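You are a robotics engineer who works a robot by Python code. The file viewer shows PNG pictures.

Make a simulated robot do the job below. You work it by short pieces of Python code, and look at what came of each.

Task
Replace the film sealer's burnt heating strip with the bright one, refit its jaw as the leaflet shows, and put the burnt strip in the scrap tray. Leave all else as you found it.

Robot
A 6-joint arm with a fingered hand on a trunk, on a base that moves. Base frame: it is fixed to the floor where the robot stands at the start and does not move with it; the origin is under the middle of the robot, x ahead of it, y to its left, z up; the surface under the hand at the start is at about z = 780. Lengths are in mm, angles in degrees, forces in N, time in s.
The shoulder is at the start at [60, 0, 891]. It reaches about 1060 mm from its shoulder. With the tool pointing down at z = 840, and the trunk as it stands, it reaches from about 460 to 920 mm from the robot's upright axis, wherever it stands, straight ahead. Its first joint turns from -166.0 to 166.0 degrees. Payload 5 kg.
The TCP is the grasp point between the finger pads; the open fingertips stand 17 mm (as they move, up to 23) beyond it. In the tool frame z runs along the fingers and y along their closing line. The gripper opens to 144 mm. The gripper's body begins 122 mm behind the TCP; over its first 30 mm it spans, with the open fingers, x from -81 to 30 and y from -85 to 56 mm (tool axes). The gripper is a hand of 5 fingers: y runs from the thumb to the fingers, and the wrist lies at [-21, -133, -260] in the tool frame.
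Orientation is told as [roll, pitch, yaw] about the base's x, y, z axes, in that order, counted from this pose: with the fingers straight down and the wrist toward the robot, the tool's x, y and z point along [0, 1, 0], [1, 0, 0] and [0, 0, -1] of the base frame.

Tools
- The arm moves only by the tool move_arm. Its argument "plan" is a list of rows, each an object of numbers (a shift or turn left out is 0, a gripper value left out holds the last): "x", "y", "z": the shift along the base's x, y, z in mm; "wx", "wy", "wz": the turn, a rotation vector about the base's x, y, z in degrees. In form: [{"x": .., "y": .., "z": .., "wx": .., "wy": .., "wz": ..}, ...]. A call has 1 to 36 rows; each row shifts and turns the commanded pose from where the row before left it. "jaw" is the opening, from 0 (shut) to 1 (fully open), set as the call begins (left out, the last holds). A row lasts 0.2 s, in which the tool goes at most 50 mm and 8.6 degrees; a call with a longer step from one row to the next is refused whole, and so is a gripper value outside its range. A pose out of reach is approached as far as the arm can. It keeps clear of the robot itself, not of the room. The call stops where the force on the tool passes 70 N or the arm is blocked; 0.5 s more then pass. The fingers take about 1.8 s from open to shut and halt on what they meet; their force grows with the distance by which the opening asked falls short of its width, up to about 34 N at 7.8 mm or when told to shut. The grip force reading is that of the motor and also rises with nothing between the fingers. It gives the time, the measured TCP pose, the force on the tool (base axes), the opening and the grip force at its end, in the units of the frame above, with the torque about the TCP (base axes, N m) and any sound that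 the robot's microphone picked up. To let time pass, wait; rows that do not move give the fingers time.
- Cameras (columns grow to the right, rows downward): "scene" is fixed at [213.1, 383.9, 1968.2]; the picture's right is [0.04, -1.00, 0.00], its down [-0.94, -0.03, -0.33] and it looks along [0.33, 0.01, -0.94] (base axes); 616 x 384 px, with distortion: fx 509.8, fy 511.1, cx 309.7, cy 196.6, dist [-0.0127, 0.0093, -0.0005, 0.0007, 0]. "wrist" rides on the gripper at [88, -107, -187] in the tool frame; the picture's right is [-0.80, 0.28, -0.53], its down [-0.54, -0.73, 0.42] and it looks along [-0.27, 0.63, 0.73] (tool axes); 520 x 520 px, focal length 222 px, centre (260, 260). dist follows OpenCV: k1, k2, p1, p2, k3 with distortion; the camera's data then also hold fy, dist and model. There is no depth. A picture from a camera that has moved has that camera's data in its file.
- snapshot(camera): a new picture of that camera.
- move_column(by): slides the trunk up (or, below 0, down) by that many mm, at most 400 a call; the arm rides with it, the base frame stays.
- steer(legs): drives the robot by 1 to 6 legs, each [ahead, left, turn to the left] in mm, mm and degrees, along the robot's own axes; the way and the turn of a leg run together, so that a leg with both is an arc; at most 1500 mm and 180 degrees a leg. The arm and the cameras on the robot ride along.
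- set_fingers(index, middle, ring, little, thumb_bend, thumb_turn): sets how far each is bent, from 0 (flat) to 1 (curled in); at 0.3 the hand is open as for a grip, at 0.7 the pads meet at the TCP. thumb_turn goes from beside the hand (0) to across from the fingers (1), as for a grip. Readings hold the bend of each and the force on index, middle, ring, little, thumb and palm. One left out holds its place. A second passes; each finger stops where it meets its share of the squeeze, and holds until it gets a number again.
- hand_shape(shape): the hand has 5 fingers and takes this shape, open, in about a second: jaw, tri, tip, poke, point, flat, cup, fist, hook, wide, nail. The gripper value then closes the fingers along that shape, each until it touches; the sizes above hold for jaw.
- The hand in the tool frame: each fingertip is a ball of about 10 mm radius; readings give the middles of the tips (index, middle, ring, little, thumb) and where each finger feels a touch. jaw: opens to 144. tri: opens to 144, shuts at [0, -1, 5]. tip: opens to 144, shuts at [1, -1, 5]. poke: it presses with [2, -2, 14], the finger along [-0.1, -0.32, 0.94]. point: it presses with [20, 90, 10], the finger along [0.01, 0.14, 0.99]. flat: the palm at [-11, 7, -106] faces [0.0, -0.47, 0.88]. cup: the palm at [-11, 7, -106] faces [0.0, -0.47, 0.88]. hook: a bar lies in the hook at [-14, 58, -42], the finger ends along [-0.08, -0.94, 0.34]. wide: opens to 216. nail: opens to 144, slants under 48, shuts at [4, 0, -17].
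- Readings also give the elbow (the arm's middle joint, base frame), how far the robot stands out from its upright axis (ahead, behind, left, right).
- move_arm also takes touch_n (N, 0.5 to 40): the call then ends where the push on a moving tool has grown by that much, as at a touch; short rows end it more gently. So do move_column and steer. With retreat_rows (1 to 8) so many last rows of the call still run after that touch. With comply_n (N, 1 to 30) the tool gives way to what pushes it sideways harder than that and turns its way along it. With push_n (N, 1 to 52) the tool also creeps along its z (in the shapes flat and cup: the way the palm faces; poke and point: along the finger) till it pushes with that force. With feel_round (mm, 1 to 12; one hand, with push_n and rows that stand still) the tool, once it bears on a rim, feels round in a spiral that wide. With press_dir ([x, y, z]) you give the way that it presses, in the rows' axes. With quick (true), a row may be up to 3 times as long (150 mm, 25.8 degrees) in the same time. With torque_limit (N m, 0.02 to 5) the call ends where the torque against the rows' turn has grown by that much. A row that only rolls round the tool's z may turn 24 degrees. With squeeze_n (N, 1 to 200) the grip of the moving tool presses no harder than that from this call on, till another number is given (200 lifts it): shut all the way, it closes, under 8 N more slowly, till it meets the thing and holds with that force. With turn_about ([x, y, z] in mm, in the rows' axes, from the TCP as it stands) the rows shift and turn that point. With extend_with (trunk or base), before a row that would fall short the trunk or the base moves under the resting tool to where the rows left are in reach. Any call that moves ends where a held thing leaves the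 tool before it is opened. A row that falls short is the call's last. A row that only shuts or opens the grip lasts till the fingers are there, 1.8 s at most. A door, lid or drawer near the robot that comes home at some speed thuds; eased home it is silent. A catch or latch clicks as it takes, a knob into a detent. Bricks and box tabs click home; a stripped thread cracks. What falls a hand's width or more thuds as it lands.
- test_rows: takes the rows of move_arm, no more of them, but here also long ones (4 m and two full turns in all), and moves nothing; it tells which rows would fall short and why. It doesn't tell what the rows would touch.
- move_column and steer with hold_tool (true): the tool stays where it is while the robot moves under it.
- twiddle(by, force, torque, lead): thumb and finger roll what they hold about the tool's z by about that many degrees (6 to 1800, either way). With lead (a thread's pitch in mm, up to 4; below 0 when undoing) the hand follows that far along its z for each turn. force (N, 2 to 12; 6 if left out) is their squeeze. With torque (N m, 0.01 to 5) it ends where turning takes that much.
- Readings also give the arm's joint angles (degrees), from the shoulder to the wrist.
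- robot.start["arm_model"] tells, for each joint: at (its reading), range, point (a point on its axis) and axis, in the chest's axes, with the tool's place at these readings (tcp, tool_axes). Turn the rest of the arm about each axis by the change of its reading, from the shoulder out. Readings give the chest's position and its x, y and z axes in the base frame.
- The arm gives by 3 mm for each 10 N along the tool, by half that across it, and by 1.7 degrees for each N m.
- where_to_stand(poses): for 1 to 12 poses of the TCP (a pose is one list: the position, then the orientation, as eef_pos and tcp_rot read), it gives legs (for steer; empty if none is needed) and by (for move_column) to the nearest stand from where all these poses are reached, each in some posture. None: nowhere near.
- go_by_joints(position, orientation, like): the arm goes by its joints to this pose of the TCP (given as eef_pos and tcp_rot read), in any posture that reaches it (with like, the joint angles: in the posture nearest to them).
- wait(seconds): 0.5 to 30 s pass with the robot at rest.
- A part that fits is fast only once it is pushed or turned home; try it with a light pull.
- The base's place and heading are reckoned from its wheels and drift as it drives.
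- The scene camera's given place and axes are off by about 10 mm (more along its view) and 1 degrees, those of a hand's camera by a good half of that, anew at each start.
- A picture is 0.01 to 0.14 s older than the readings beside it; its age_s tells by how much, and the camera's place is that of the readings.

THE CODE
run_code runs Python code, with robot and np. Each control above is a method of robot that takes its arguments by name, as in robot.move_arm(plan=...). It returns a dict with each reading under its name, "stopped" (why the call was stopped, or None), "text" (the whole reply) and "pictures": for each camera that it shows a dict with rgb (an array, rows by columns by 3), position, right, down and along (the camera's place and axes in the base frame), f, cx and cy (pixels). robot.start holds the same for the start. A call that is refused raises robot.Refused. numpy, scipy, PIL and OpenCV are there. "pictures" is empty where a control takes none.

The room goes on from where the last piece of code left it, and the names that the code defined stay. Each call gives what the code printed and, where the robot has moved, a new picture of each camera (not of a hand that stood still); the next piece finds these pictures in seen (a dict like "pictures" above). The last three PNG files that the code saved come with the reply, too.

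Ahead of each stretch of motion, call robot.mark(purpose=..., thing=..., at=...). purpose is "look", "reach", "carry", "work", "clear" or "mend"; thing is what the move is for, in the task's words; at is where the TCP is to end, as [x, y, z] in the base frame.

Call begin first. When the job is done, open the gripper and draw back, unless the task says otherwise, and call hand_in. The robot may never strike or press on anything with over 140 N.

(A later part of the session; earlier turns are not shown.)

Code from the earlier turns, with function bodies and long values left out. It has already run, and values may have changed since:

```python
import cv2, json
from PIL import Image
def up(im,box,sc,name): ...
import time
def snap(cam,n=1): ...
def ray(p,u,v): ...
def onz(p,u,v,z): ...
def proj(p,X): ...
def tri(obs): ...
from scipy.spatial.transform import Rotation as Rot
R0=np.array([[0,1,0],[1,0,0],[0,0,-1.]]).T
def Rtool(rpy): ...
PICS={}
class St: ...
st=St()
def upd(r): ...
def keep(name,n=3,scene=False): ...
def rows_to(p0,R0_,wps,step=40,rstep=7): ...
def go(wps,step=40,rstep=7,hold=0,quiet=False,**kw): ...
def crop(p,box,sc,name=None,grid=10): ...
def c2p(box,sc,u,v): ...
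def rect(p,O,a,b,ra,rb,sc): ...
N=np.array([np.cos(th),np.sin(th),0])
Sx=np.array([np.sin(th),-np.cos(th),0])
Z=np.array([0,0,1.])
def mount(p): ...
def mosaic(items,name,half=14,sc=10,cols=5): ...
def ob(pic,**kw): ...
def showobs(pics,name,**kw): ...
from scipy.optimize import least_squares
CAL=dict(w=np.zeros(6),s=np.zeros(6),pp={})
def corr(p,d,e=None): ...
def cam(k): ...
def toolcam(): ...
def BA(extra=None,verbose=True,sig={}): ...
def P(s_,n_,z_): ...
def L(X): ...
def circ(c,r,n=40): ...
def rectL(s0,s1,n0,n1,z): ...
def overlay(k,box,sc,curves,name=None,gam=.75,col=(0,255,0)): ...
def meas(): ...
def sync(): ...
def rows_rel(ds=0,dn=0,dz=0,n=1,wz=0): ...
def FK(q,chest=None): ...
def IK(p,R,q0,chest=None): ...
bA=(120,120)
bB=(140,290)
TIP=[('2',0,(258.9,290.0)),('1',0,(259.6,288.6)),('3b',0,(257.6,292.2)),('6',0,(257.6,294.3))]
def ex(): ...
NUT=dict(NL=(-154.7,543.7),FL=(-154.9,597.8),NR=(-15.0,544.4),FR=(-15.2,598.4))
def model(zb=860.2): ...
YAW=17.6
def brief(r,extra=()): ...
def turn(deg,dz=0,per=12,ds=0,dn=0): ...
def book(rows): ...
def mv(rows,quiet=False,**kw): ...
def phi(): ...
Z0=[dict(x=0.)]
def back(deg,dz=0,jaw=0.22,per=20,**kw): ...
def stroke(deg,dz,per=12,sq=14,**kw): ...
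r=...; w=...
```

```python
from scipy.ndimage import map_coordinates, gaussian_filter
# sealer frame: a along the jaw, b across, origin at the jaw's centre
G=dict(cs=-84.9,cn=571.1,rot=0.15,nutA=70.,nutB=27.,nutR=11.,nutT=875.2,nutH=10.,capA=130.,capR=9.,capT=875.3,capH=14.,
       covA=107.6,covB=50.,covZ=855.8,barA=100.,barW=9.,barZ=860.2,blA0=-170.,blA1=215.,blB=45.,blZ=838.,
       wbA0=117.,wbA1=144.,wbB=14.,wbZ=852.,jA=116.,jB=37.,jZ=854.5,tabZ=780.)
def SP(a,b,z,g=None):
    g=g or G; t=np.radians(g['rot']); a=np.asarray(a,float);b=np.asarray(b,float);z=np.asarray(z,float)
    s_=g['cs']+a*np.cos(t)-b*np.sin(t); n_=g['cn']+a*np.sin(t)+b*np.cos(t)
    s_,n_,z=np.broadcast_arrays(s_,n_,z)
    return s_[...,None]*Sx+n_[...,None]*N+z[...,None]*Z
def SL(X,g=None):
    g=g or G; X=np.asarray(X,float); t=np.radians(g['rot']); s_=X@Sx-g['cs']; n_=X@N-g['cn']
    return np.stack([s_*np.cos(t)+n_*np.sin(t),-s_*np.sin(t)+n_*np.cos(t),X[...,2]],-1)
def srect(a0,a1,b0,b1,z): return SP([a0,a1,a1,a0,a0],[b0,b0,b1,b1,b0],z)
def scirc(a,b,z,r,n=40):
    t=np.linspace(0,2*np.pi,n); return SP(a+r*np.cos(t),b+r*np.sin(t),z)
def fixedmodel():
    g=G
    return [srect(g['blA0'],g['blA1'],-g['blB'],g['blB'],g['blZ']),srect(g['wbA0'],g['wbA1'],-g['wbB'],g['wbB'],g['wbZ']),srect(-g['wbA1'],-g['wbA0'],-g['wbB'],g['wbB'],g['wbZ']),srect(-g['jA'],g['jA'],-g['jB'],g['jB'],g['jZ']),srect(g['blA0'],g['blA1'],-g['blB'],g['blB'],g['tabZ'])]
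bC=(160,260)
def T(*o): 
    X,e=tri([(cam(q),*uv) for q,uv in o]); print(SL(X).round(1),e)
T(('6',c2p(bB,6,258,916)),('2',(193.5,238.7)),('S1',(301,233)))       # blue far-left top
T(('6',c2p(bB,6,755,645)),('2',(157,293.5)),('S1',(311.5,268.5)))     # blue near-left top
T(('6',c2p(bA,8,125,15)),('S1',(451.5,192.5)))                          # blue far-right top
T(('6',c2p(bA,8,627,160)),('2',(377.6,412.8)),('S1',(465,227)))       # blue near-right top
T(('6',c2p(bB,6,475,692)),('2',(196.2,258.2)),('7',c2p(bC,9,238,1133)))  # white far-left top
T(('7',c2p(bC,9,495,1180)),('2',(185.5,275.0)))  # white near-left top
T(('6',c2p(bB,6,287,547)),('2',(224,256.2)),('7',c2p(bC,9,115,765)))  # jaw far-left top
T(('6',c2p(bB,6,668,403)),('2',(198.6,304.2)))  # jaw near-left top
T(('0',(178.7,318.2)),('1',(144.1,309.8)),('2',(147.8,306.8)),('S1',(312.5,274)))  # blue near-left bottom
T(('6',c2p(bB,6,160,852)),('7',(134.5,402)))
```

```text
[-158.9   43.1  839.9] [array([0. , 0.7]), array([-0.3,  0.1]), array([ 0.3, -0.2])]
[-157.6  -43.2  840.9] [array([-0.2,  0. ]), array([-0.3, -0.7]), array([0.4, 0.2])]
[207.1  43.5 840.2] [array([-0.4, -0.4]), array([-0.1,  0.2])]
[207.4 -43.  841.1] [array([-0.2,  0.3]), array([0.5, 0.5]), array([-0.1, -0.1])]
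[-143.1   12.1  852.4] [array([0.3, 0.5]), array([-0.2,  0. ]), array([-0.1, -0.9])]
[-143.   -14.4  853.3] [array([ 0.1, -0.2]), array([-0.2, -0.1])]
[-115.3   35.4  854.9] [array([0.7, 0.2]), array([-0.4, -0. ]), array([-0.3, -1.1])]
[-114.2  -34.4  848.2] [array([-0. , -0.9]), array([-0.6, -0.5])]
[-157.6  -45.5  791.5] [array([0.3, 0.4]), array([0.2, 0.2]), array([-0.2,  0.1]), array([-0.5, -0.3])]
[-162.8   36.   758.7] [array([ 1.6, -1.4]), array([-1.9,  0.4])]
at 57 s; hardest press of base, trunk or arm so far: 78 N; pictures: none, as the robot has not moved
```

```python
G.update(blA0=-159.,blA1=208.,blB=44.,blZ=840.,wbA0=117.,wbA1=143.3,wbB=13.3,wbZ=852.6,jA=115.3,jB=35.2,jZ=854.8,barB=27.,covdA=0.,covdB=0.)
def handmask(p):
    m=np.zeros((520,520),np.uint8)
    cv2.fillPoly(m,[np.array([(314,207),(330,194),(362,196),(422,222),(520,265),(520,496),(476,469),(436,429),(396,379),(379,346),(298,381),(273,379),(258,362),(267,325),(274,297),(286,268),(300,235)],np.int32)],1)
    t=proj(toolcam(),p['tips'])
    I=lambda x:tuple(int(round(v)) for v in x)
    cv2.line(m,I(t[0]),(292,250),1,25);cv2.line(m,(292,250),(325,220),1,30)
    cv2.circle(m,I(t[4]),14,1,-1);cv2.line(m,I(t[4]+[4,6]),I(t[4]*.5+np.array([150,190])),1,38)
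    if p.get('shape','tip') in('jaw','tri','wide'):
        for i in (1,2,3): cv2.line(m,I(t[i]),(325,245),1,25)
    return m
def seg(p0,p1,step=3.,trim=2.5):
    p0=np.array(p0,float);p1=np.array(p1,float);d=p1-p0;l=np.linalg.norm(d)
    return p0,d/l,l
# an edge is (kind,fn(g)->local points, n); local = sealer frame
def E_line(f,n,trim=.08):
    u=np.linspace(trim,1-trim,n)[:,None]
    def fn(g):
        a,b=f(g);a=np.array(a,float);b=np.array(b,float);return a+(b-a)*u,np.tile((b-a)/np.linalg.norm(b-a),(n,1))
    return fn
def E_circ(f,n=24):
    t=np.arange(n)*2*np.pi/n
    def fn(g):
        a,b,z,r=f(g);return np.c_[a+r*np.cos(t),b+r*np.sin(t),np.full(n,z)],np.c_[-np.sin(t),np.cos(t),np.zeros(n)]
    return fn
def E_rect(f,na,nb,sides='abcd'):
    o=[]
    if 'a' in sides:o.append(E_line(lambda g:(lambda r:((r[0],r[2],r[4]),(r[1],r[2],r[4])))(f(g)),na,.03 if na>12 else .12))
    if 'b' in sides:o.append(E_line(lambda g:(lambda r:((r[0],r[3],r[4]),(r[1],r[3],r[4])))(f(g)),na,.03 if na>12 else .12))
    if 'c' in sides:o.append(E_line(lambda g:(lambda r:((r[0],r[2],r[4]),(r[0],r[3],r[4])))(f(g)),nb,.12))
    if 'd' in sides:o.append(E_line(lambda g:(lambda r:((r[1],r[2],r[4]),(r[1],r[3],r[4])))(f(g)),nb,.12))
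    return o
SG=dict(NL=(-1,-1),FL=(-1,1),NR=(1,-1),FR=(1,1))
PARTS={}
PARTS['blue']=(E_rect(lambda g:(g['blA0'],g['blA1'],-g['blB'],g['blB'],g['blZ']),50,14),lambda g:[('box',g['blA0'],g['blA1'],-g['blB'],g['blB'],780,g['blZ']),('box',175,200,-26,26,840,905)])
PARTS['wbL']=(E_rect(lambda g:(-g['wbA1'],-g['wbA0'],-g['wbB'],g['wbB'],g['wbZ']),6,6,'abc'),lambda g:[('box',-g['wbA1'],-g['wbA0'],-g['wbB'],g['wbB'],840,g['wbZ'])])
PARTS['wbR']=(E_rect(lambda g:(g['wbA0'],g['wbA1'],-g['wbB'],g['wbB'],g['wbZ']),6,6,'abd'),lambda g:[('box',g['wbA0'],g['wbA1'],-g['wbB'],g['wbB'],840,g['wbZ'])])
PARTS['jaw']=(E_rect(lambda g:(-g['jA'],g['jA'],-g['jB'],g['jB'],g['jZ']),36,12),lambda g:[('box',-g['jA'],g['jA'],-g['jB'],g['jB'],840,g['jZ'])])
PARTS['cov']=(E_rect(lambda g:(g['covdA']-g['covA'],g['covdA']+g['covA'],g['covdB']-g['covB'],g['covdB']+g['covB'],g['covZ']),36,16),lambda g:[('box',-g['covA'],g['covA'],-g['covB'],g['covB'],g['covZ']-.8,g['covZ'])])
for nm,sb in(('barN',-1),('barF',1)):
    PARTS[nm]=(E_rect(lambda g,sb=sb:(-g['barA'],g['barA'],sb*g['barB']-g['barW'],sb*g['barB']+g['barW'],g['barZ']),30,4),lambda g,sb=sb:[('box',-g['barA'],g['barA'],sb*g['barB']-g['barW'],sb*g['barB']+g['barW'],856,g['barZ'])])
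for nm,(sa,sb) in SG.items():
    G['dz'+nm]=0.
    PARTS['nut'+nm]=([E_circ(lambda g,sa=sa,sb=sb,nm=nm:(sa*g['nutA'],sb*g['nutB'],g['nutT']+g['dz'+nm],g['nutR'])),E_circ(lambda g,sa=sa,sb=sb,nm=nm:(sa*g['nutA'],sb*g['nutB'],g['nutT']+g['dz'+nm]-g['nutH'],g['nutR']))],
        lambda g,sa=sa,sb=sb,nm=nm:[('cyl',sa*g['nutA'],sb*g['nutB'],g['nutR'],g['nutT']+g['dz'+nm]-g['nutH'],g['nutT']+g['dz'+nm])])
for nm,sa in(('L',-1),('R',1)):
    G['dz'+nm]=0.
    PARTS['cap'+nm]=([E_circ(lambda g,sa=sa,nm=nm:(sa*g['capA'],0,g['capT']+g['dz'+nm],g['capR']))],lambda g,sa=sa,nm=nm:[('cyl',sa*g['capA'],0,g['capR'],853,g['capT']+g['dz'+nm])])
def occluded(Xl,Cl,solids):
    d=Cl-Xl;d/=np.linalg.norm(d,axis=1)[:,None]
    ts=np.r_[np.arange(1.0,30,.7),np.arange(30,110,2.)]
    Q=Xl[:,None]+d[:,None]*ts[None,:,None];occ=np.zeros(len(Xl),bool)
    for s_ in solids:
        if s_[0]=='box':
            lo=np.array(s_[1::2])+.15;hi=np.array(s_[2::2])-.1
            occ|=((Q>lo)&(Q<hi)).all(2).any(1)
        else:
            occ|=((np.hypot(Q[...,0]-s_[1],Q[...,1]-s_[2])<s_[3]-.05)&(Q[...,2]>s_[4]+.1)&(Q[...,2]<s_[5]-.1)).any(1)
    return occ
def findedge(img,uv,nr,rng=2.5,thr=5):
    o=np.arange(-rng-1,rng+1.01,.25);tg=np.c_[-nr[:,1],nr[:,0]]
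    prof=0
    for k in(-1,0,1):
        Q=uv[:,None]+nr[:,None]*o[None,:,None]+k*tg[:,None]*.8
        prof=prof+cv2.remap(img,Q[...,0].astype(np.float32),Q[...,1].astype(np.float32),cv2.INTER_CUBIC)/3
    gm=np.linalg.norm(prof[:,4:]-prof[:,:-4],axis=2);oo=o[2:-2]
    sc_=gm*np.exp(-.5*(oo/(rng*.7))**2);sc_[:,[0,-1]]=0
    pk=np.zeros_like(gm,bool);pk[:,1:-1]=(gm[:,1:-1]>=gm[:,:-2])&(gm[:,1:-1]>=gm[:,2:])
    i=np.argmax(sc_*pk,1);ar=np.arange(len(uv));ok=pk[ar,i]&(gm[ar,i]>thr);i=np.clip(i,1,len(oo)-2)
    a,b,c=gm[ar,i-1],gm[ar,i],gm[ar,i+1];off=oo[i]+.25*.5*(a-c)/np.minimum(a-2*b+c,-1e-6)
    return uv+nr*off[:,None],ok
def corresp(k,parts,g,rng=2.5,occl=(),maskfn=None):
    p=cam(k);img=p['rgb'].astype(np.float32);img=cv2.GaussianBlur(np.sqrt(img)*16,(0,0),.5);H,W=img.shape[:2]
    m=handmask(p) if k[0]!='S' else np.zeros((H,W),np.uint8)
    if 'mask' in p: m=m|p['mask']
    solids=[s_ for q in list(parts)+list(occl) for s_ in PARTS[q][1](g)];Cl=SL(p['position'],g);out=[]
    for q in parts:
        for fn in PARTS[q][0]:
            X,Tn=fn(g);Xw=SP(*X.T,g);uv=proj(p,Xw);t=proj(p,SP(*(X+Tn*.5).T,g))-uv;t/=np.linalg.norm(t,axis=1)[:,None]+1e-9;nr=np.c_[-t[:,1],t[:,0]]
            ok=(uv[:,0]>5)&(uv[:,1]>5)&(uv[:,0]<W-6)&(uv[:,1]<H-6)&((Xw-p['position'])@p['along']>20)
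            ii=np.clip(uv.round().astype(int),0,[W-1,H-1]);ok&=m[ii[:,1],ii[:,0]]==0
            ok&=~occluded(X,Cl,solids)
            if not ok.any(): continue
            e,good=findedge(img,uv,nr,rng);ok&=good
            if ok.any(): out.append((fn,ok,e[ok],nr[ok],q))
    return out
def edgefit(pics,gkeys=(),mountfit=False,rngs=(3,2,1.5),g=None,ps=(.8,.15),verbose=True,prior={},fitpose=True):
    g=g if g is not None else G
    for k in pics: CAL['pp'].setdefault(k,np.zeros(6))
    ks=[k for k in pics if k[0]!='S'] if fitpose else []
    w0=CAL['w'].copy();g0={k:g[k] for k in gkeys}
    for rng in rngs:
        C={k:corresp(k,v,g,rng) for k,v in pics.items()}
        x0=np.r_[[g[k] for k in gkeys],CAL['w'] if mountfit else [],np.concatenate([CAL['pp'][k] for k in ks]) if ks else []]
        ng=len(gkeys);nm=6*mountfit
        def un(x):
            for i,k in enumerate(gkeys): g[k]=x[i]
            if mountfit: CAL['w']=x[ng:ng+6].copy()
            for i,k in enumerate(ks): CAL['pp'][k]=x[ng+nm+6*i:][:6].copy()
        def f(x):
            un(x);res=[];cache={}
            for k in pics:
                p=cam(k)
                for fn,ok,e,nr,q in C[k]:
                    if fn not in cache: cache[fn]=SP(*fn(g)[0].T,g)
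                    d=((proj(p,cache[fn][ok])-e)*nr).sum(1)/.35
                    res.append(np.sign(d)*np.sqrt(np.log1p(d*d))*.6)
            for k in ks: res+=[CAL['pp'][k][:3]/ps[0],CAL['pp'][k][3:]/ps[1]]
            res.append(np.array([(g[k]-prior.get(k,(g0[k],3))[0])/prior.get(k,(0,3))[1] for k in gkeys]))
            if mountfit:
                res+=[CAL['w'][:3]/4,CAL['w'][3:]/.5]; Tc=toolcam()
                for q,i,uv in TIP: res.append((proj(Tc,PICS[q]['tips'][i])[0]-uv)/1.0)
            return np.concatenate(res)
        o=least_squares(f,x0,max_nfev=25);un(o.x)
    sd=np.sqrt(np.diag(np.linalg.pinv(o.jac.T@o.jac)))
    if verbose:
        if gkeys: print({k:(round(g[k],2),round(sd[i],2)) for i,k in enumerate(gkeys)})
        if mountfit: print('w',CAL['w'].round(2),sd[ng:ng+6].round(2))
        for k in pics:
            p=cam(k);d=np.concatenate([((proj(p,SP(*fn(g)[0].T,g)[ok])-e)*nr).sum(1) for fn,ok,e,nr,q in C[k]])
            print(k,'n',len(d),'mad',np.median(np.abs(d)).round(2),CAL['pp'][k].round(2))
    return C
ALL=list(PARTS); noNL=[q for q in ALL if q!='nutNL']
t0=time.time()
pp={k:ALL for k in('0','1','2','3b','4')};pp.update({k:noNL for k in('6','7','9','10')})
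C=edgefit(pp,gkeys=['cs','cn','rot','nutA','nutB','nutR','nutT','nutH','capA','capR','capT','covA','covB','covZ','barA','barW','barB','barZ','blA0','blA1','blB','blZ','wbA1','wbB','wbZ','jA','jB','jZ','covdA','covdB'],mountfit=True,prior=dict(covZ=(855.8,.8)))
print(time.time()-t0)
def showfit(k,box,sc,name,Cs=None,parts=None,g=None,extra=()):
    g=g or G;p=cam(k);o=overlay(k,box,sc,list(extra))
    for fn,ok,e,nr,q in (Cs[k] if Cs else corresp(k,parts,g,1.5)):
        uv=proj(p,SP(*fn(g)[0].T,g)[ok])
        for a,b in zip(uv,e):
            cv2.circle(o,tuple(((a-box[:2]+.5)*sc).astype(int).tolist()),2,(0,255,0),-1);cv2.circle(o,tuple(((b-box[:2]+.5)*sc).astype(int).tolist()),2,(255,0,255),-1)
    Image.fromarray(o).save(name)
showfit('4',(140,220,410,430),5,'a.png',C);showfit('7',(120,140,300,430),4,'b.png',C)
```

```text
{'cs': (np.float64(-84.52), np.float64(0.5)), 'cn': (np.float64(571.34), np.float64(0.58)), 'rot': (np.float64(0.25), np.float64(0.36)), 'nutA': (np.float64(70.12), np.float64(0.35)), 'nutB': (np.float64(27.0), np.float64(0.13)), 'nutR': (np.float64(11.01), np.float64(0.07)), 'nutT': (np.float64(875.05), np.float64(0.57)), 'nutH': (np.float64(10.08), np.float64(0.16)), 'capA': (np.float64(130.4), np.float64(0.62)), 'capR': (np.float64(8.74), np.float64(0.07)), 'capT': (np.float64(876.2), np.float64(0.57)), 'covA': (np.float64(108.23), np.float64(0.53)), 'covB': (np.float64(50.26), np.float64(0.24)), 'covZ': (np.float64(855.49), np.float64(0.57)), 'barA': (np.float64(100.28), np.float64(0.49)), 'barW': (np.float64(9.12), np.float64(0.06)), 'barB': (np.float64(27.13), np.float64(0.13)), 'barZ': (np.float64(860.62), np.float64(0.57)), 'blA0': (np.float64(-160.39), np.float64(0.76)), 'blA1': (np.float64(208.22), np.float64(1.13)), 'blB': (np.float64(44.06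), np.float64(0.22)), 'blZ': (np.float64(840.29), np.float64(0.61)), 'wbA1': (np.float64(143.58), np.float64(0.68)), 'wbB': (np.float64(13.11), np.float64(0.12)), 'wbZ': (np.float64(853.13), np.float64(0.6)), 'jA': (np.float64(115.41), np.float64(0.55)), 'jB': (np.float64(35.37), np.float64(0.31)), 'jZ': (np.float64(855.29), np.float64(0.6)), 'covdA': (np.float64(-0.02), np.float64(0.15)), 'covdB': (np.float64(-0.1), np.float64(0.06))}
w [ 5.   -3.71  0.38  0.07  0.46 -0.23] [0.67 0.91 1.26 0.2  0.17 0.27]
0 n 277 mad 0.14 [ 0.28 -0.34  0.29 -0.02  0.   -0.04]
1 n 258 mad 0.13 [-0.14  0.46 -0.56 -0.01  0.01 -0.  ]
2 n 276 mad 0.13 [ 0.89 -0.24  0.43 -0.04 -0.02  0.04]
3b n 291 mad 0.14 [ 0.86 -1.2  -0.83  0.03  0.02 -0.  ]
4 n 290 mad 0.14 [-1.55  0.3   0.2  -0.03  0.03  0.05]
6 n 460 mad 0.16 [ 0.33  0.77  1.2   0.07 -0.08  0.03]
7 n 442 mad 0.15 [ 0.42 -0.4  -0.39 -0.02  0.01 -0.09]
9 n 183 mad 0.14 [-1.3   0.63 -0.24  0.06  0.01  0.02]
10 n 181 mad 0.13 [0.19 0.04 0.04 0.06 0.01 0.  ]
119.11218428611755
at 57 s; hardest press of base, trunk or arm so far: 78 N; pictures: a.png, b.png
```

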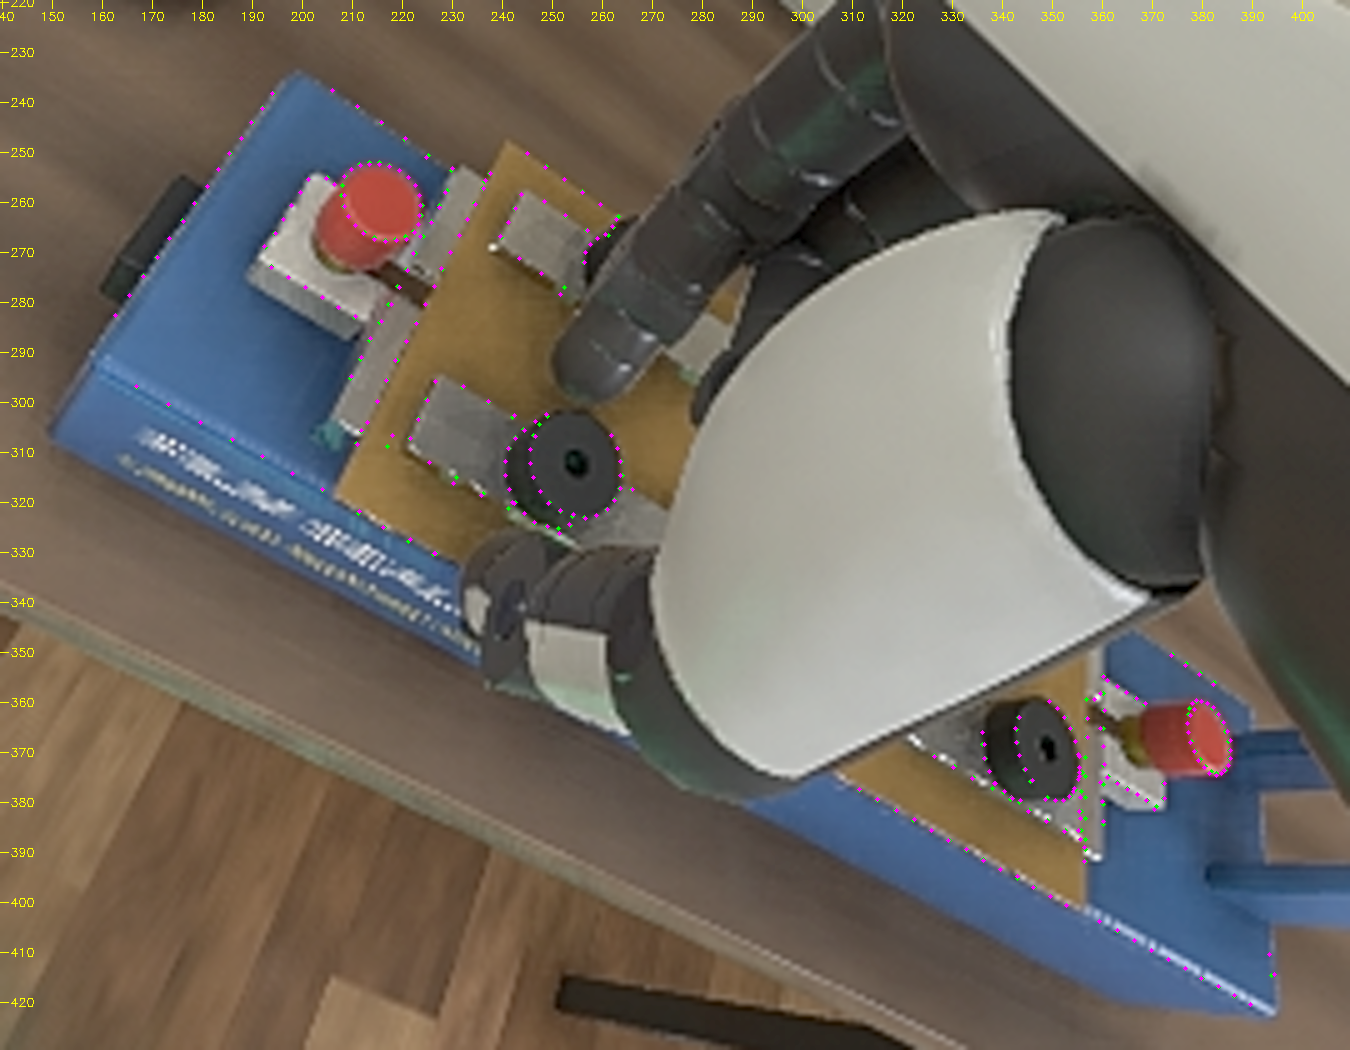

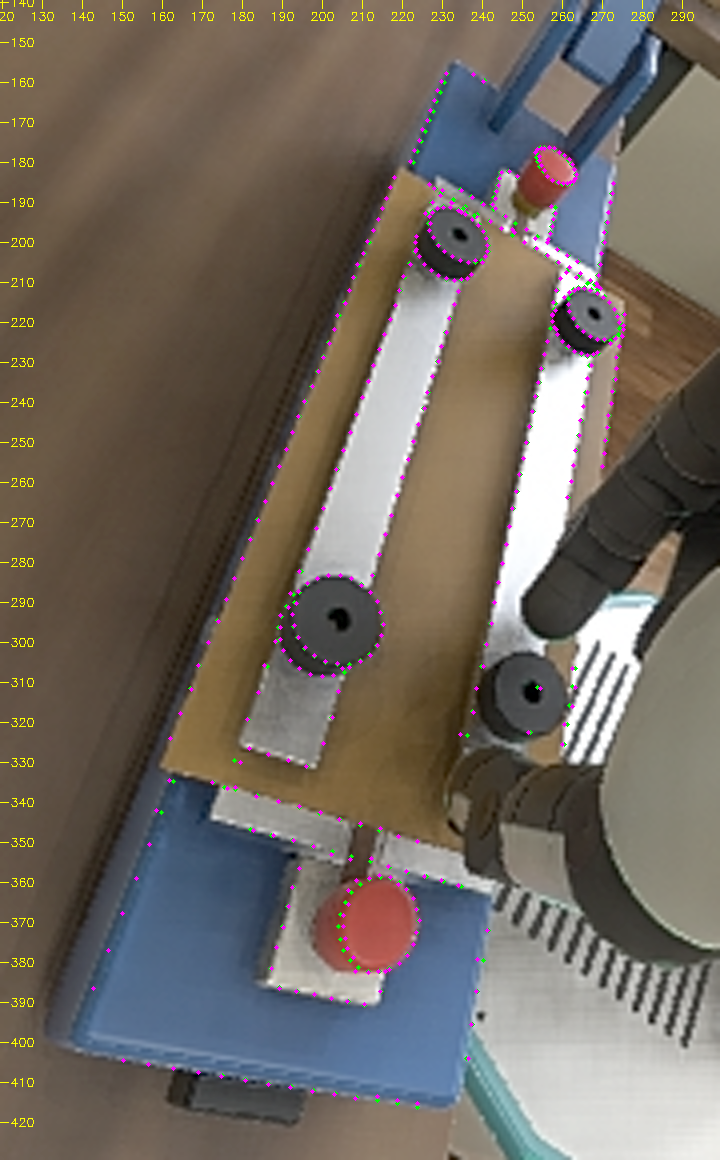

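```python
MOUNT=np.array([mount(PICS[k])[0] for k in PICS if k[0]!='S']).mean(0); AX=np.mean([mount(PICS[k])[1] for k in PICS if k[0]!='S'],0); print(MOUNT)
def vpose(k):
    p=cam(k);t=toolcam()
    A=np.array([p['right'],p['down'],p['along']]).T;B=np.array([t['right'],t['down'],t['along']]).T
    R=A@B.T; return p['position']-R@t['position'],R
def rpy(R): return Rot.from_matrix(R@R0.T).as_euler('xyz',degrees=True)
def vshow(k):
    p,R=vpose(k);print(k,'vision',SL(p).round(2),(rpy(R)-[0,0,17.5+G['rot']]).round(2),'read',SL(PICS[k]['tcp']).round(1),(PICS[k]['rot']-[0,0,17.5+G['rot']]).round(1))
for k in pp: vshow(k)
for k in ('4','6','7','9','10'):
    g=dict(G);edgefit({k:['nutNL']},gkeys=['dzNL'],g=g,fitpose=False,rngs=(2,1.5))
print(SL(st.p))
```

```text
[  87.79166667 -107.16083333 -187.0275    ]
0 vision [-139.88  -91.04 1037.27] [ -0.03   0.12 -17.81] read [-139.1  -91.  1037. ] [  0.    0.  -17.7]
1 vision [-68.18 -62.4  977.17] [-0.13  0.24 -7.84] read [-68.3 -62.9 977.7] [ 0.   0.1 -7.6]
2 vision [-68.81 -33.08 897.08] [-0.02  0.14 -0.32] read [-69.  -34.5 897.9] [-0.1  0.1 -0.4]
3b vision [-71.06 -23.88 882.13] [ 0.07  0.09 -0.34] read [-71.6 -24.6 881.9] [ 0.   0.  -0.4]
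4 vision [-70.48 -25.92 872.2 ] [-0.05  0.05  0.09] read [-70.5 -26.4 872.7] [0.  0.  0.1]
6 vision [-73.94 -32.75 877.39] [-3.9000e-01  2.0000e-02 -1.2932e+02] read [-73.1 -34.5 876.2] [-4.000e-01  1.000e-01 -1.292e+02]
7 vision [-70.03 -26.45 877.95] [   0.21   -0.17 -100.15] read [-68.6 -27.2 878.1] [  0.1  -0.1 -99.9]
9 vision [-69.85 -26.91 878.93] [-0.24  0.08 79.59] read [-69.2 -28.2 878.7] [-0.3  0.1 79.6]
10 vision [-70.61 -27.08 879.38] [-0.22 -0.17 79.98] read [-69.7 -27.  879.2] [-0.3 -0.1 80. ]
{'dzNL': (np.float64(-0.09), np.float64(0.28))}
4 n 31 mad 0.11 [-1.55  0.3   0.2  -0.03  0.03  0.05]
{'dzNL': (np.float64(0.49), np.float64(0.32))}
6 n 28 mad 0.12 [ 0.33  0.77  1.2   0.07 -0.08  0.03]
{'dzNL': (np.float64(0.41), np.float64(0.3))}
7 n 32 mad 0.15 [ 0.42 -0.4  -0.39 -0.02  0.01 -0.09]
{'dzNL': (np.float64(0.12), np.float64(0.53))}
9 n 12 mad 0.18 [-1.3   0.63 -0.24  0.06  0.01  0.02]
{'dzNL': (np.float64(0.51), np.float64(0.52))}
10 n 12 mad 0.22 [0.19 0.04 0.04 0.06 0.01 0.  ]
[-70.30129124 -27.33364292 879.7       ]
at 57 s; hardest press of base, trunk or arm so far: 78 N; pictures: none, as the robot has not moved
```

```python
YAW=17.5+G['rot']
def loc(k,parts,**kw):
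    CAL['pp'][k]=np.zeros(6)
    C=edgefit({k:parts},rngs=(4,2,1.5),verbose=False,**kw); vshow(k); return C
def rise(k,nm,guess=0,part='nut'):
    g=dict(G);g['dz'+nm]=guess;edgefit({k:[part+nm]},gkeys=['dz'+nm],g=g,fitpose=False,rngs=(2,1.5),verbose=False);return round(g['dz'+nm],2)
r=back(-180,-1.5)
keep('11',2);loc('11',noNL);print('rise',rise('11','NL',1))
r=stroke(180,3.0)
keep('12',2);loc('12',noNL)
mosaic([('11',PICS['11'],252,312),('12',PICS['12'],252,312),('6FL',PICS['6'],195.5,320),('7',PICS['7'],252,312),('7FL',PICS['7'],204,294),('4',PICS['4'],254,312)],'a.png',half=15,sc=14,cols=3)
```

```text
t 61.4 L [-154.8  544.6  878.2] rot [0.4, -0.1, -82.6] F [-0.1  0.  -0.6] M [ 0.02  0.03 -0.02] open 31.3 ff 0.0 0.1 tips [0.1, 26.4, 5.9] [0.2, -27.2, 4.3]
11 vision [-70.15 -25.56 877.69] [   0.46   -0.16 -100.34] read [-70.4 -26.5 878.2] [ 4.000e-01 -1.000e-01 -1.003e+02]
rise 0.98
t 66.2 L [-155.2  543.4  879.8] rot [0.1, 0.3, 97.5] F [-0.3 -1.9 -1.8] M [-0.03 -0.06 -0.01] open 17.0 ff 11.1 11.1 tips [1.1, 17.1, 6.7] [-0.4, -18.9, 3.8]
   + touch [[1.0, 10.3, 6.1], None, None, None, [0.4, -10.6, 5.3]]
12 vision [-70.66 -27.54 879.93] [7.000e-02 1.900e-01 7.966e+01] read [-70.8 -27.6 879.8] [ 0.1  0.3 79.8]
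at 66 s; hardest press of base, trunk or arm so far: 78 N; pictures: scene, wrist, a.png
```

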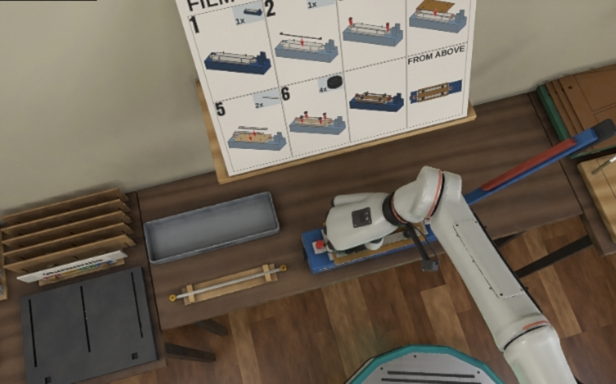

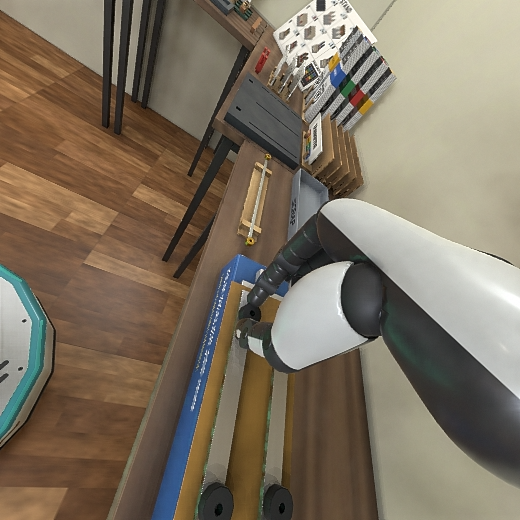

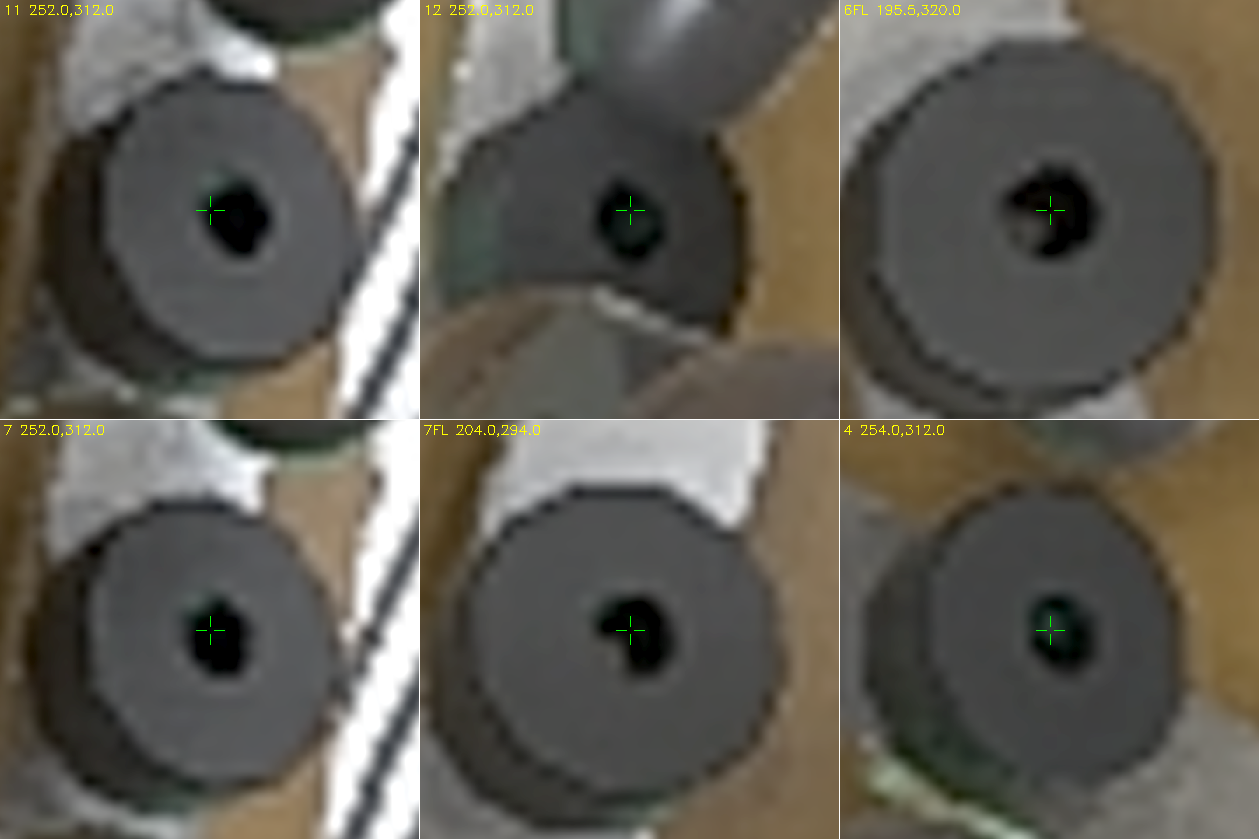

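```python
def zc(): return st.p[2]
def unscrew(n,rise0,sweep,z0=878.0,pitch=0.8,pull=2.4,per=15,perb=22,first_back=True,jaw=0.22,tag='u'):
    rs=rise0
    for i in range(n):
        if i or first_back:
            r=back(-sweep,z0+rs-zc(),jaw=jaw,per=perb,quiet=True)
            if r['stopped']: return rs,'stopped'
        d=pitch*sweep/360
        r=stroke(sweep,d+pull,per=per,quiet=True); rs+=d
        F=L(r['mean force']); tc=r.get('touch',[None]*5)
        print(i,'t',r['t'],'rise',round(rs,2),'F',F.round(1),'z',r['eef_pos'][2],'cmd',zc().round(1),'open',r['opening'],'ff',r['finger forces'][0],tc[0],tc[4],'Mz',r['moment'][2])
        if r['stopped']: return rs,'stopped'
        if r['opening']<12: return rs,'lost'
        if F[2]>-0.8: return rs,'maybe free'
    return rs,'on'
rs,state=unscrew(4,1.4,180); print(rs,state)
keep('13',2);loc('13',noNL)
mosaic([('12',PICS['12'],252,312),('13',PICS['13'],252,312)],'a.png',half=20,sc=14,cols=2)
```

```text
0 t 74.6 rise 1.8 F [-0.8  1.   0. ] z 882.4 cmd 882.2 open 16.7 ff 12.6 [1.3, 9.6, 5.8] [1.0, -11.3, 5.4] Mz -0.02
1.7999999999999998 maybe free
13 vision [-70.45 -27.16 880.87] [-0.3   0.11 79.85] read [-69.5 -27.6 882.4] [-0.4  0.2 79.9]
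at 75 s; hardest press of base, trunk or arm so far: 78 N; pictures: scene, wrist, a.png
```

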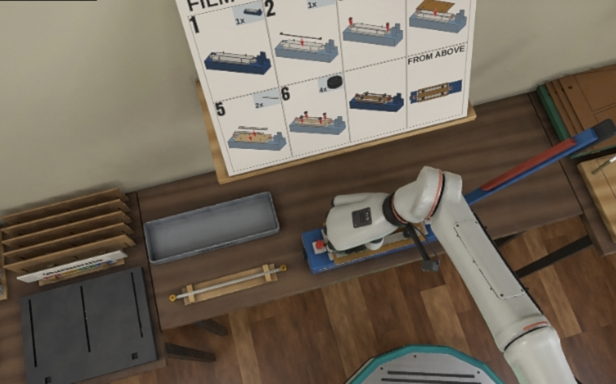

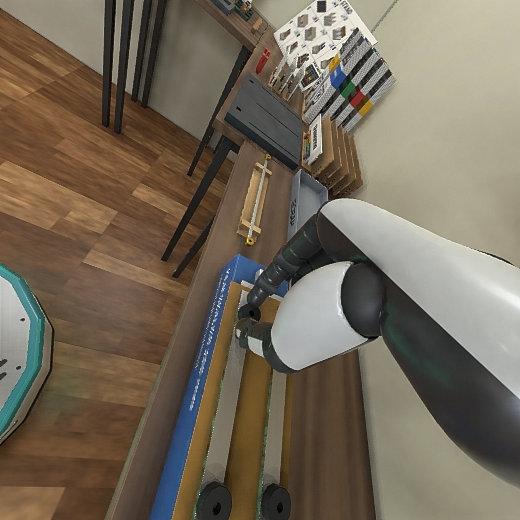

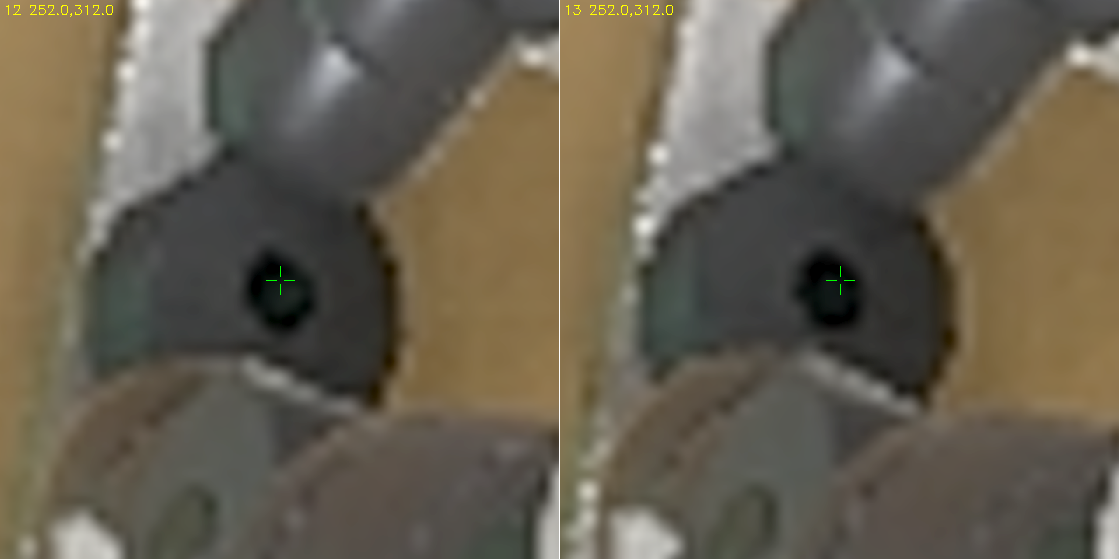

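```python
r=mv(rows_rel(0,0,4,4)+Z0*2,touch_n=2.5)
keep('14',2);loc('14',noNL)
mosaic([('13',PICS['13'],252,312),('14',PICS['14'],252,312)],'a.png',half=20,sc=14,cols=2)
```

```text
t 75.8 L [-153.8  543.5  882.6] rot [-0.2, 0.2, 97.4] F [-1.2  1.5 -1.4] M [-0.   -0.04 -0.01] open 16.6 ff 12.7 12.2 tips [1.6, 16.3, 5.8] [-0.3, -18.8, 3.3]
   STOP stopped in row 3: the force on the tool changed by as much as was asked; the commanded pose now lies on the row's line, as far along as the tool got
   + touch [[0.4, 10.1, 5.9], None, None, None, [0.7, -10.8, 6.7]]
14 vision [-70.33 -27.13 881.08] [-0.11  0.14 79.7 ] read [-69.4 -27.5 882.6] [-0.2  0.2 79.7]
at 76 s; hardest press of base, trunk or arm so far: 78 N; pictures: scene, wrist, a.png
```

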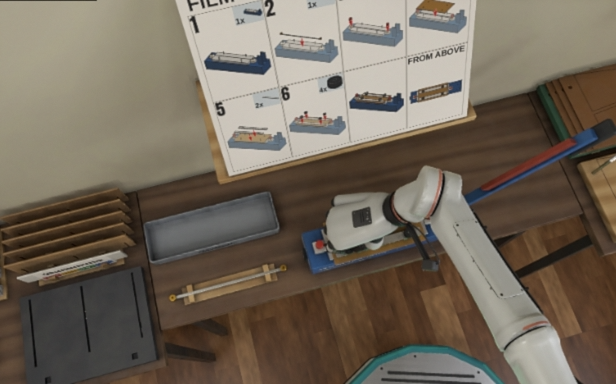

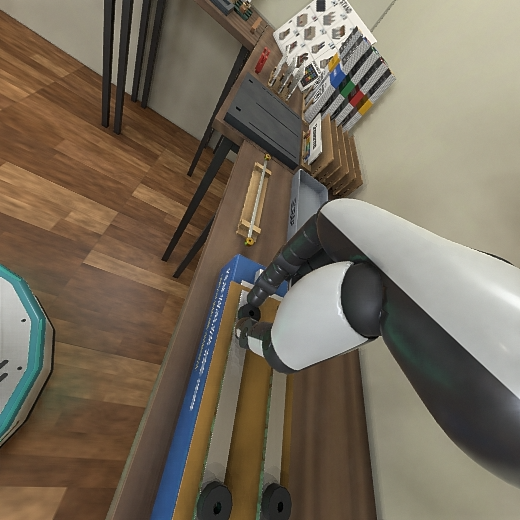

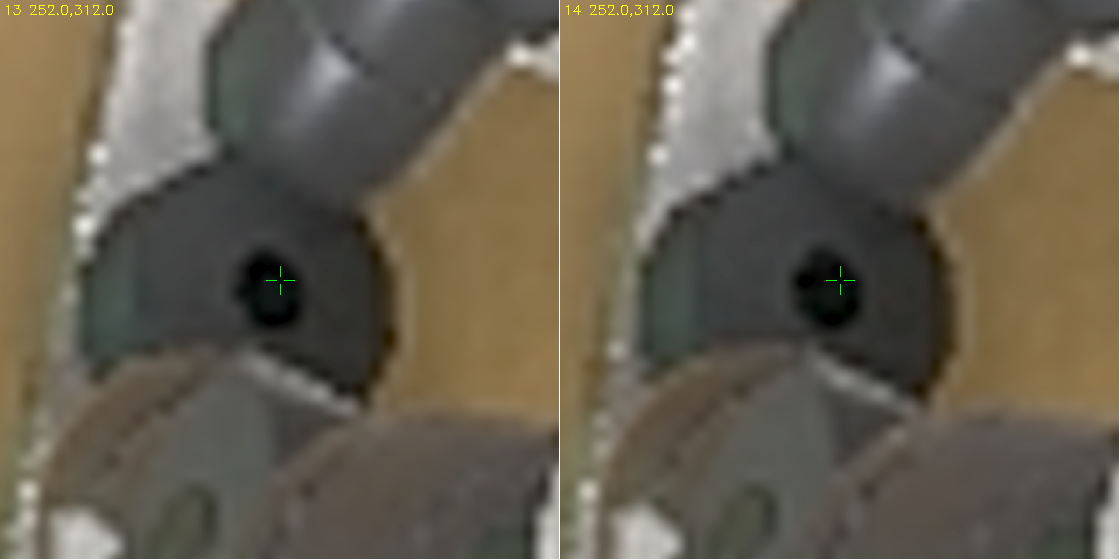

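```python
st.p[2]=882.3
def unscrew(n,rise0,sweep,z0=877.7,pitch=0.8,pull=3.0,per=15,perb=22,first_back=True,jaw=0.22,pull_from=0,sq=14,see=None):
    rs=rise0
    for i in range(n):
        if i or first_back:
            r=back(-sweep,z0+rs-zc(),jaw=jaw,per=perb,quiet=True)
            if r['stopped']: return rs,'stopped'
            if see: see(rs)
        d=pitch*sweep/360; pl=i>=pull_from
        r=mv(Z0+turn(sweep,d,per)+((rows_rel(0,0,pull,1)+Z0*2) if pl else []),jaw=0,squeeze_n=sq,quiet=True); rs+=d
        F=L(r.get('mean force',r['wrist_force'])); tc=r.get('touch',[None]*5)
        print(i,'t',r['t'],'rise',round(rs,2),'F',F.round(1),'z',r['eef_pos'][2],'cmd',zc().round(1),'open',r['opening'],'ff',r['finger forces'][0],tc[0],tc[4],'Mz',r['moment'][2],[ (k,r[k]) for k in r if 'sound' in k or 'heard' in k])
        if r['stopped']: return rs,'stopped'
        if r['opening']<11: return rs,'lost'
        if pl and F[2]>-1.0: return rs,'maybe free'
    return rs,'on'
cnt=[100]
def see(rs):
    cnt[0]+=1;k=str(cnt[0]);keep(k,1);loc(k,noNL);print('   seen rise',rise(k,'NL',rs))
rs,state=unscrew(4,1.8,180,see=see); print(rs,state)
keep('15',2);loc('15',noNL)
mosaic([('14',PICS['14'],252,312),('15',PICS['15'],252,312),(str(cnt[0]),PICS[str(cnt[0])],252,312)],'a.png',half=20,sc=12,cols=3)
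```

```text
101 vision [-70.27 -27.15 878.14] [ 4.0000e-02  2.1000e-01 -1.0014e+02] read [-69.2 -27.4 878.6] [   0.     0.2 -100. ]
   seen rise 2.08
0 t 84.5 rise 2.2 F [ 2.7  0.6 -3.9] z 878.1 cmd 882.9 open 16.7 ff 11.7 [0.8, 10.7, 4.9] [1.1, -11.7, 3.5] Mz -0.03 []
102 vision [-70.85 -26.89 878.84] [ 4.0000e-02 -2.7000e-01 -1.0034e+02] read [-71.7 -26.9 878.5] [ 1.000e-01 -2.000e-01 -1.003e+02]
   seen rise 2.45
1 t 93.6 rise 2.6 F [-0.3 -0.2 -4.3] z 878.6 cmd 883.3 open 14.0 ff 12.9 [1.0, 10.9, 6.3] [0.2, -9.5, 4.2] Mz -0.04 []
103 vision [-70.68 -26.69 878.29] [ 4.5000e-01 -7.0000e-02 -1.0042e+02] read [-71.6 -26.8 878. ] [ 5.000e-01 -1.000e-01 -1.003e+02]
   seen rise 2.94
2 t 102.6 rise 3.0 F [ 0.4  1.2 -5.5] z 879.7 cmd 883.7 open 18.2 ff 10.8 [1.2, 10.7, 4.9] [-0.3, -11.0, 3.9] Mz -0.03 []
104 vision [-71.27 -26.69 877.88] [ 1.9000e-01 -6.0000e-02 -1.0046e+02] read [-69.5 -28.2 877.9] [   0.3    0.  -100.3]
   seen rise 3.39
3 t 112.2 rise 3.4 F [-0.3  0.1  0.2] z 881.5 cmd 884.1 open 16.1 ff 13.0 [0.7, 10.3, 6.5] [0.2, -11.6, 3.8] Mz -0.02 []
3.4 maybe free
15 vision [-70.13 -27.16 881.64] [ 0.2  -0.09 79.88] read [-69.5 -27.9 881.5] [ 0.2  0.1 79.9]
at 112 s; hardest press of base, trunk or arm so far: 78 N; pictures: scene, wrist, a.png
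```

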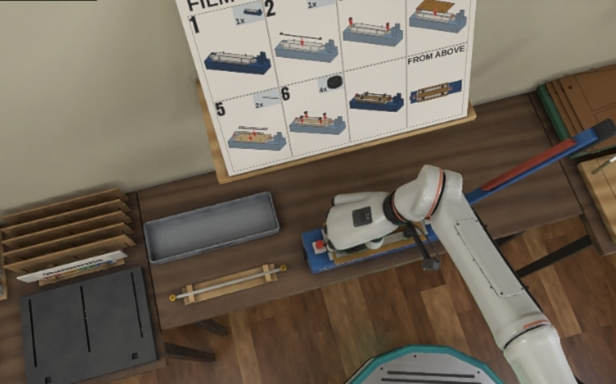

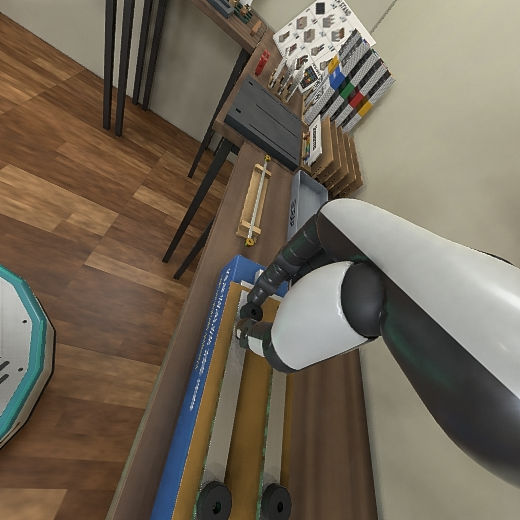

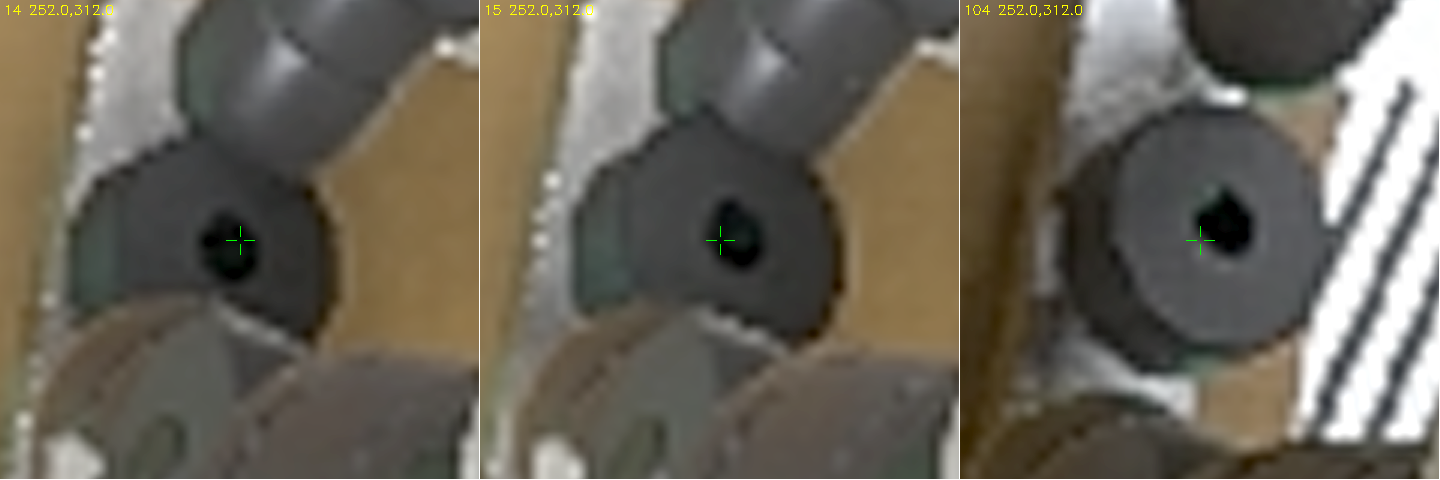

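```python
S=cam('S1')
def onn(p,u,v,n_):
    o,d=ray(p,u,v); return o+d*(n_-o@N)/(d@N)
for nm,uv in dict(hinge=(455,205),red0=(484,188),red1=(572,141),tip=(612,124)).items(): print(nm,L(onn(S,*uv,571.5)).round())
for nm,uv in dict(trayFR=(269.5,192),trayNR=(279,228),trayNL=(150,262),trayFL=(144,223)).items(): print(nm,L(onz(S,*uv,808)).round())
for nm,uv in dict(FL=(137,192),FR=(529,92),NL=(161,330),NR=(582,213),holdNR=(277,281),holdFR=(273.5,263.5),holdNL=(185,305),holdFL=(182,288)).items(): print(nm,L(onz(S,*uv,780)).round())
print(L(onz(S,172.1,297.3,805)).round(1),L(onz(S,282.8,267.6,805)).round(1))
# top-down map of the table from the scene camera
im=rect(cam('S1'),P(0,0,780),Sx,-N,(-640,400),(-880,-460),1.4)
for s_ in range(-600,400,100): cv2.putText(im,str(s_),(int((s_+640)*1.4),15),0,.45,(255,255,0),1)
for n_ in range(500,880,50): cv2.putText(im,str(n_),(2,int((880-n_)*1.4)),0,.45,(255,255,0),1)
Image.fromarray(im).save('a.png')
crop(PICS['9'],(215,135,345,260),9,'b.png');
```

```text
hinge [ 99. 572. 896.]
red0 [139. 572. 977.]
red1 [ 250.  572. 1143.]
tip [ 305.  572. 1181.]
trayFR [-290.  740.  808.]
trayNR [-290.  647.  808.]
trayNL [-598.  646.  808.]
trayFL [-597.  743.  808.]
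FL [-608.  837.  780.]
FR [444. 844. 780.]
NL [-607.  493.  780.]
NR [436. 498. 780.]
holdNR [-325.  532.  780.]
holdFR [-323.  574.  780.]
holdNL [-544.  534.  780.]
holdFL [-543.  574.  780.]
[-563.7  553.7  805. ] [-304.5  554.1  805. ]
at 112 s; hardest press of base, trunk or arm so far: 78 N; pictures: a.png, b.png
```

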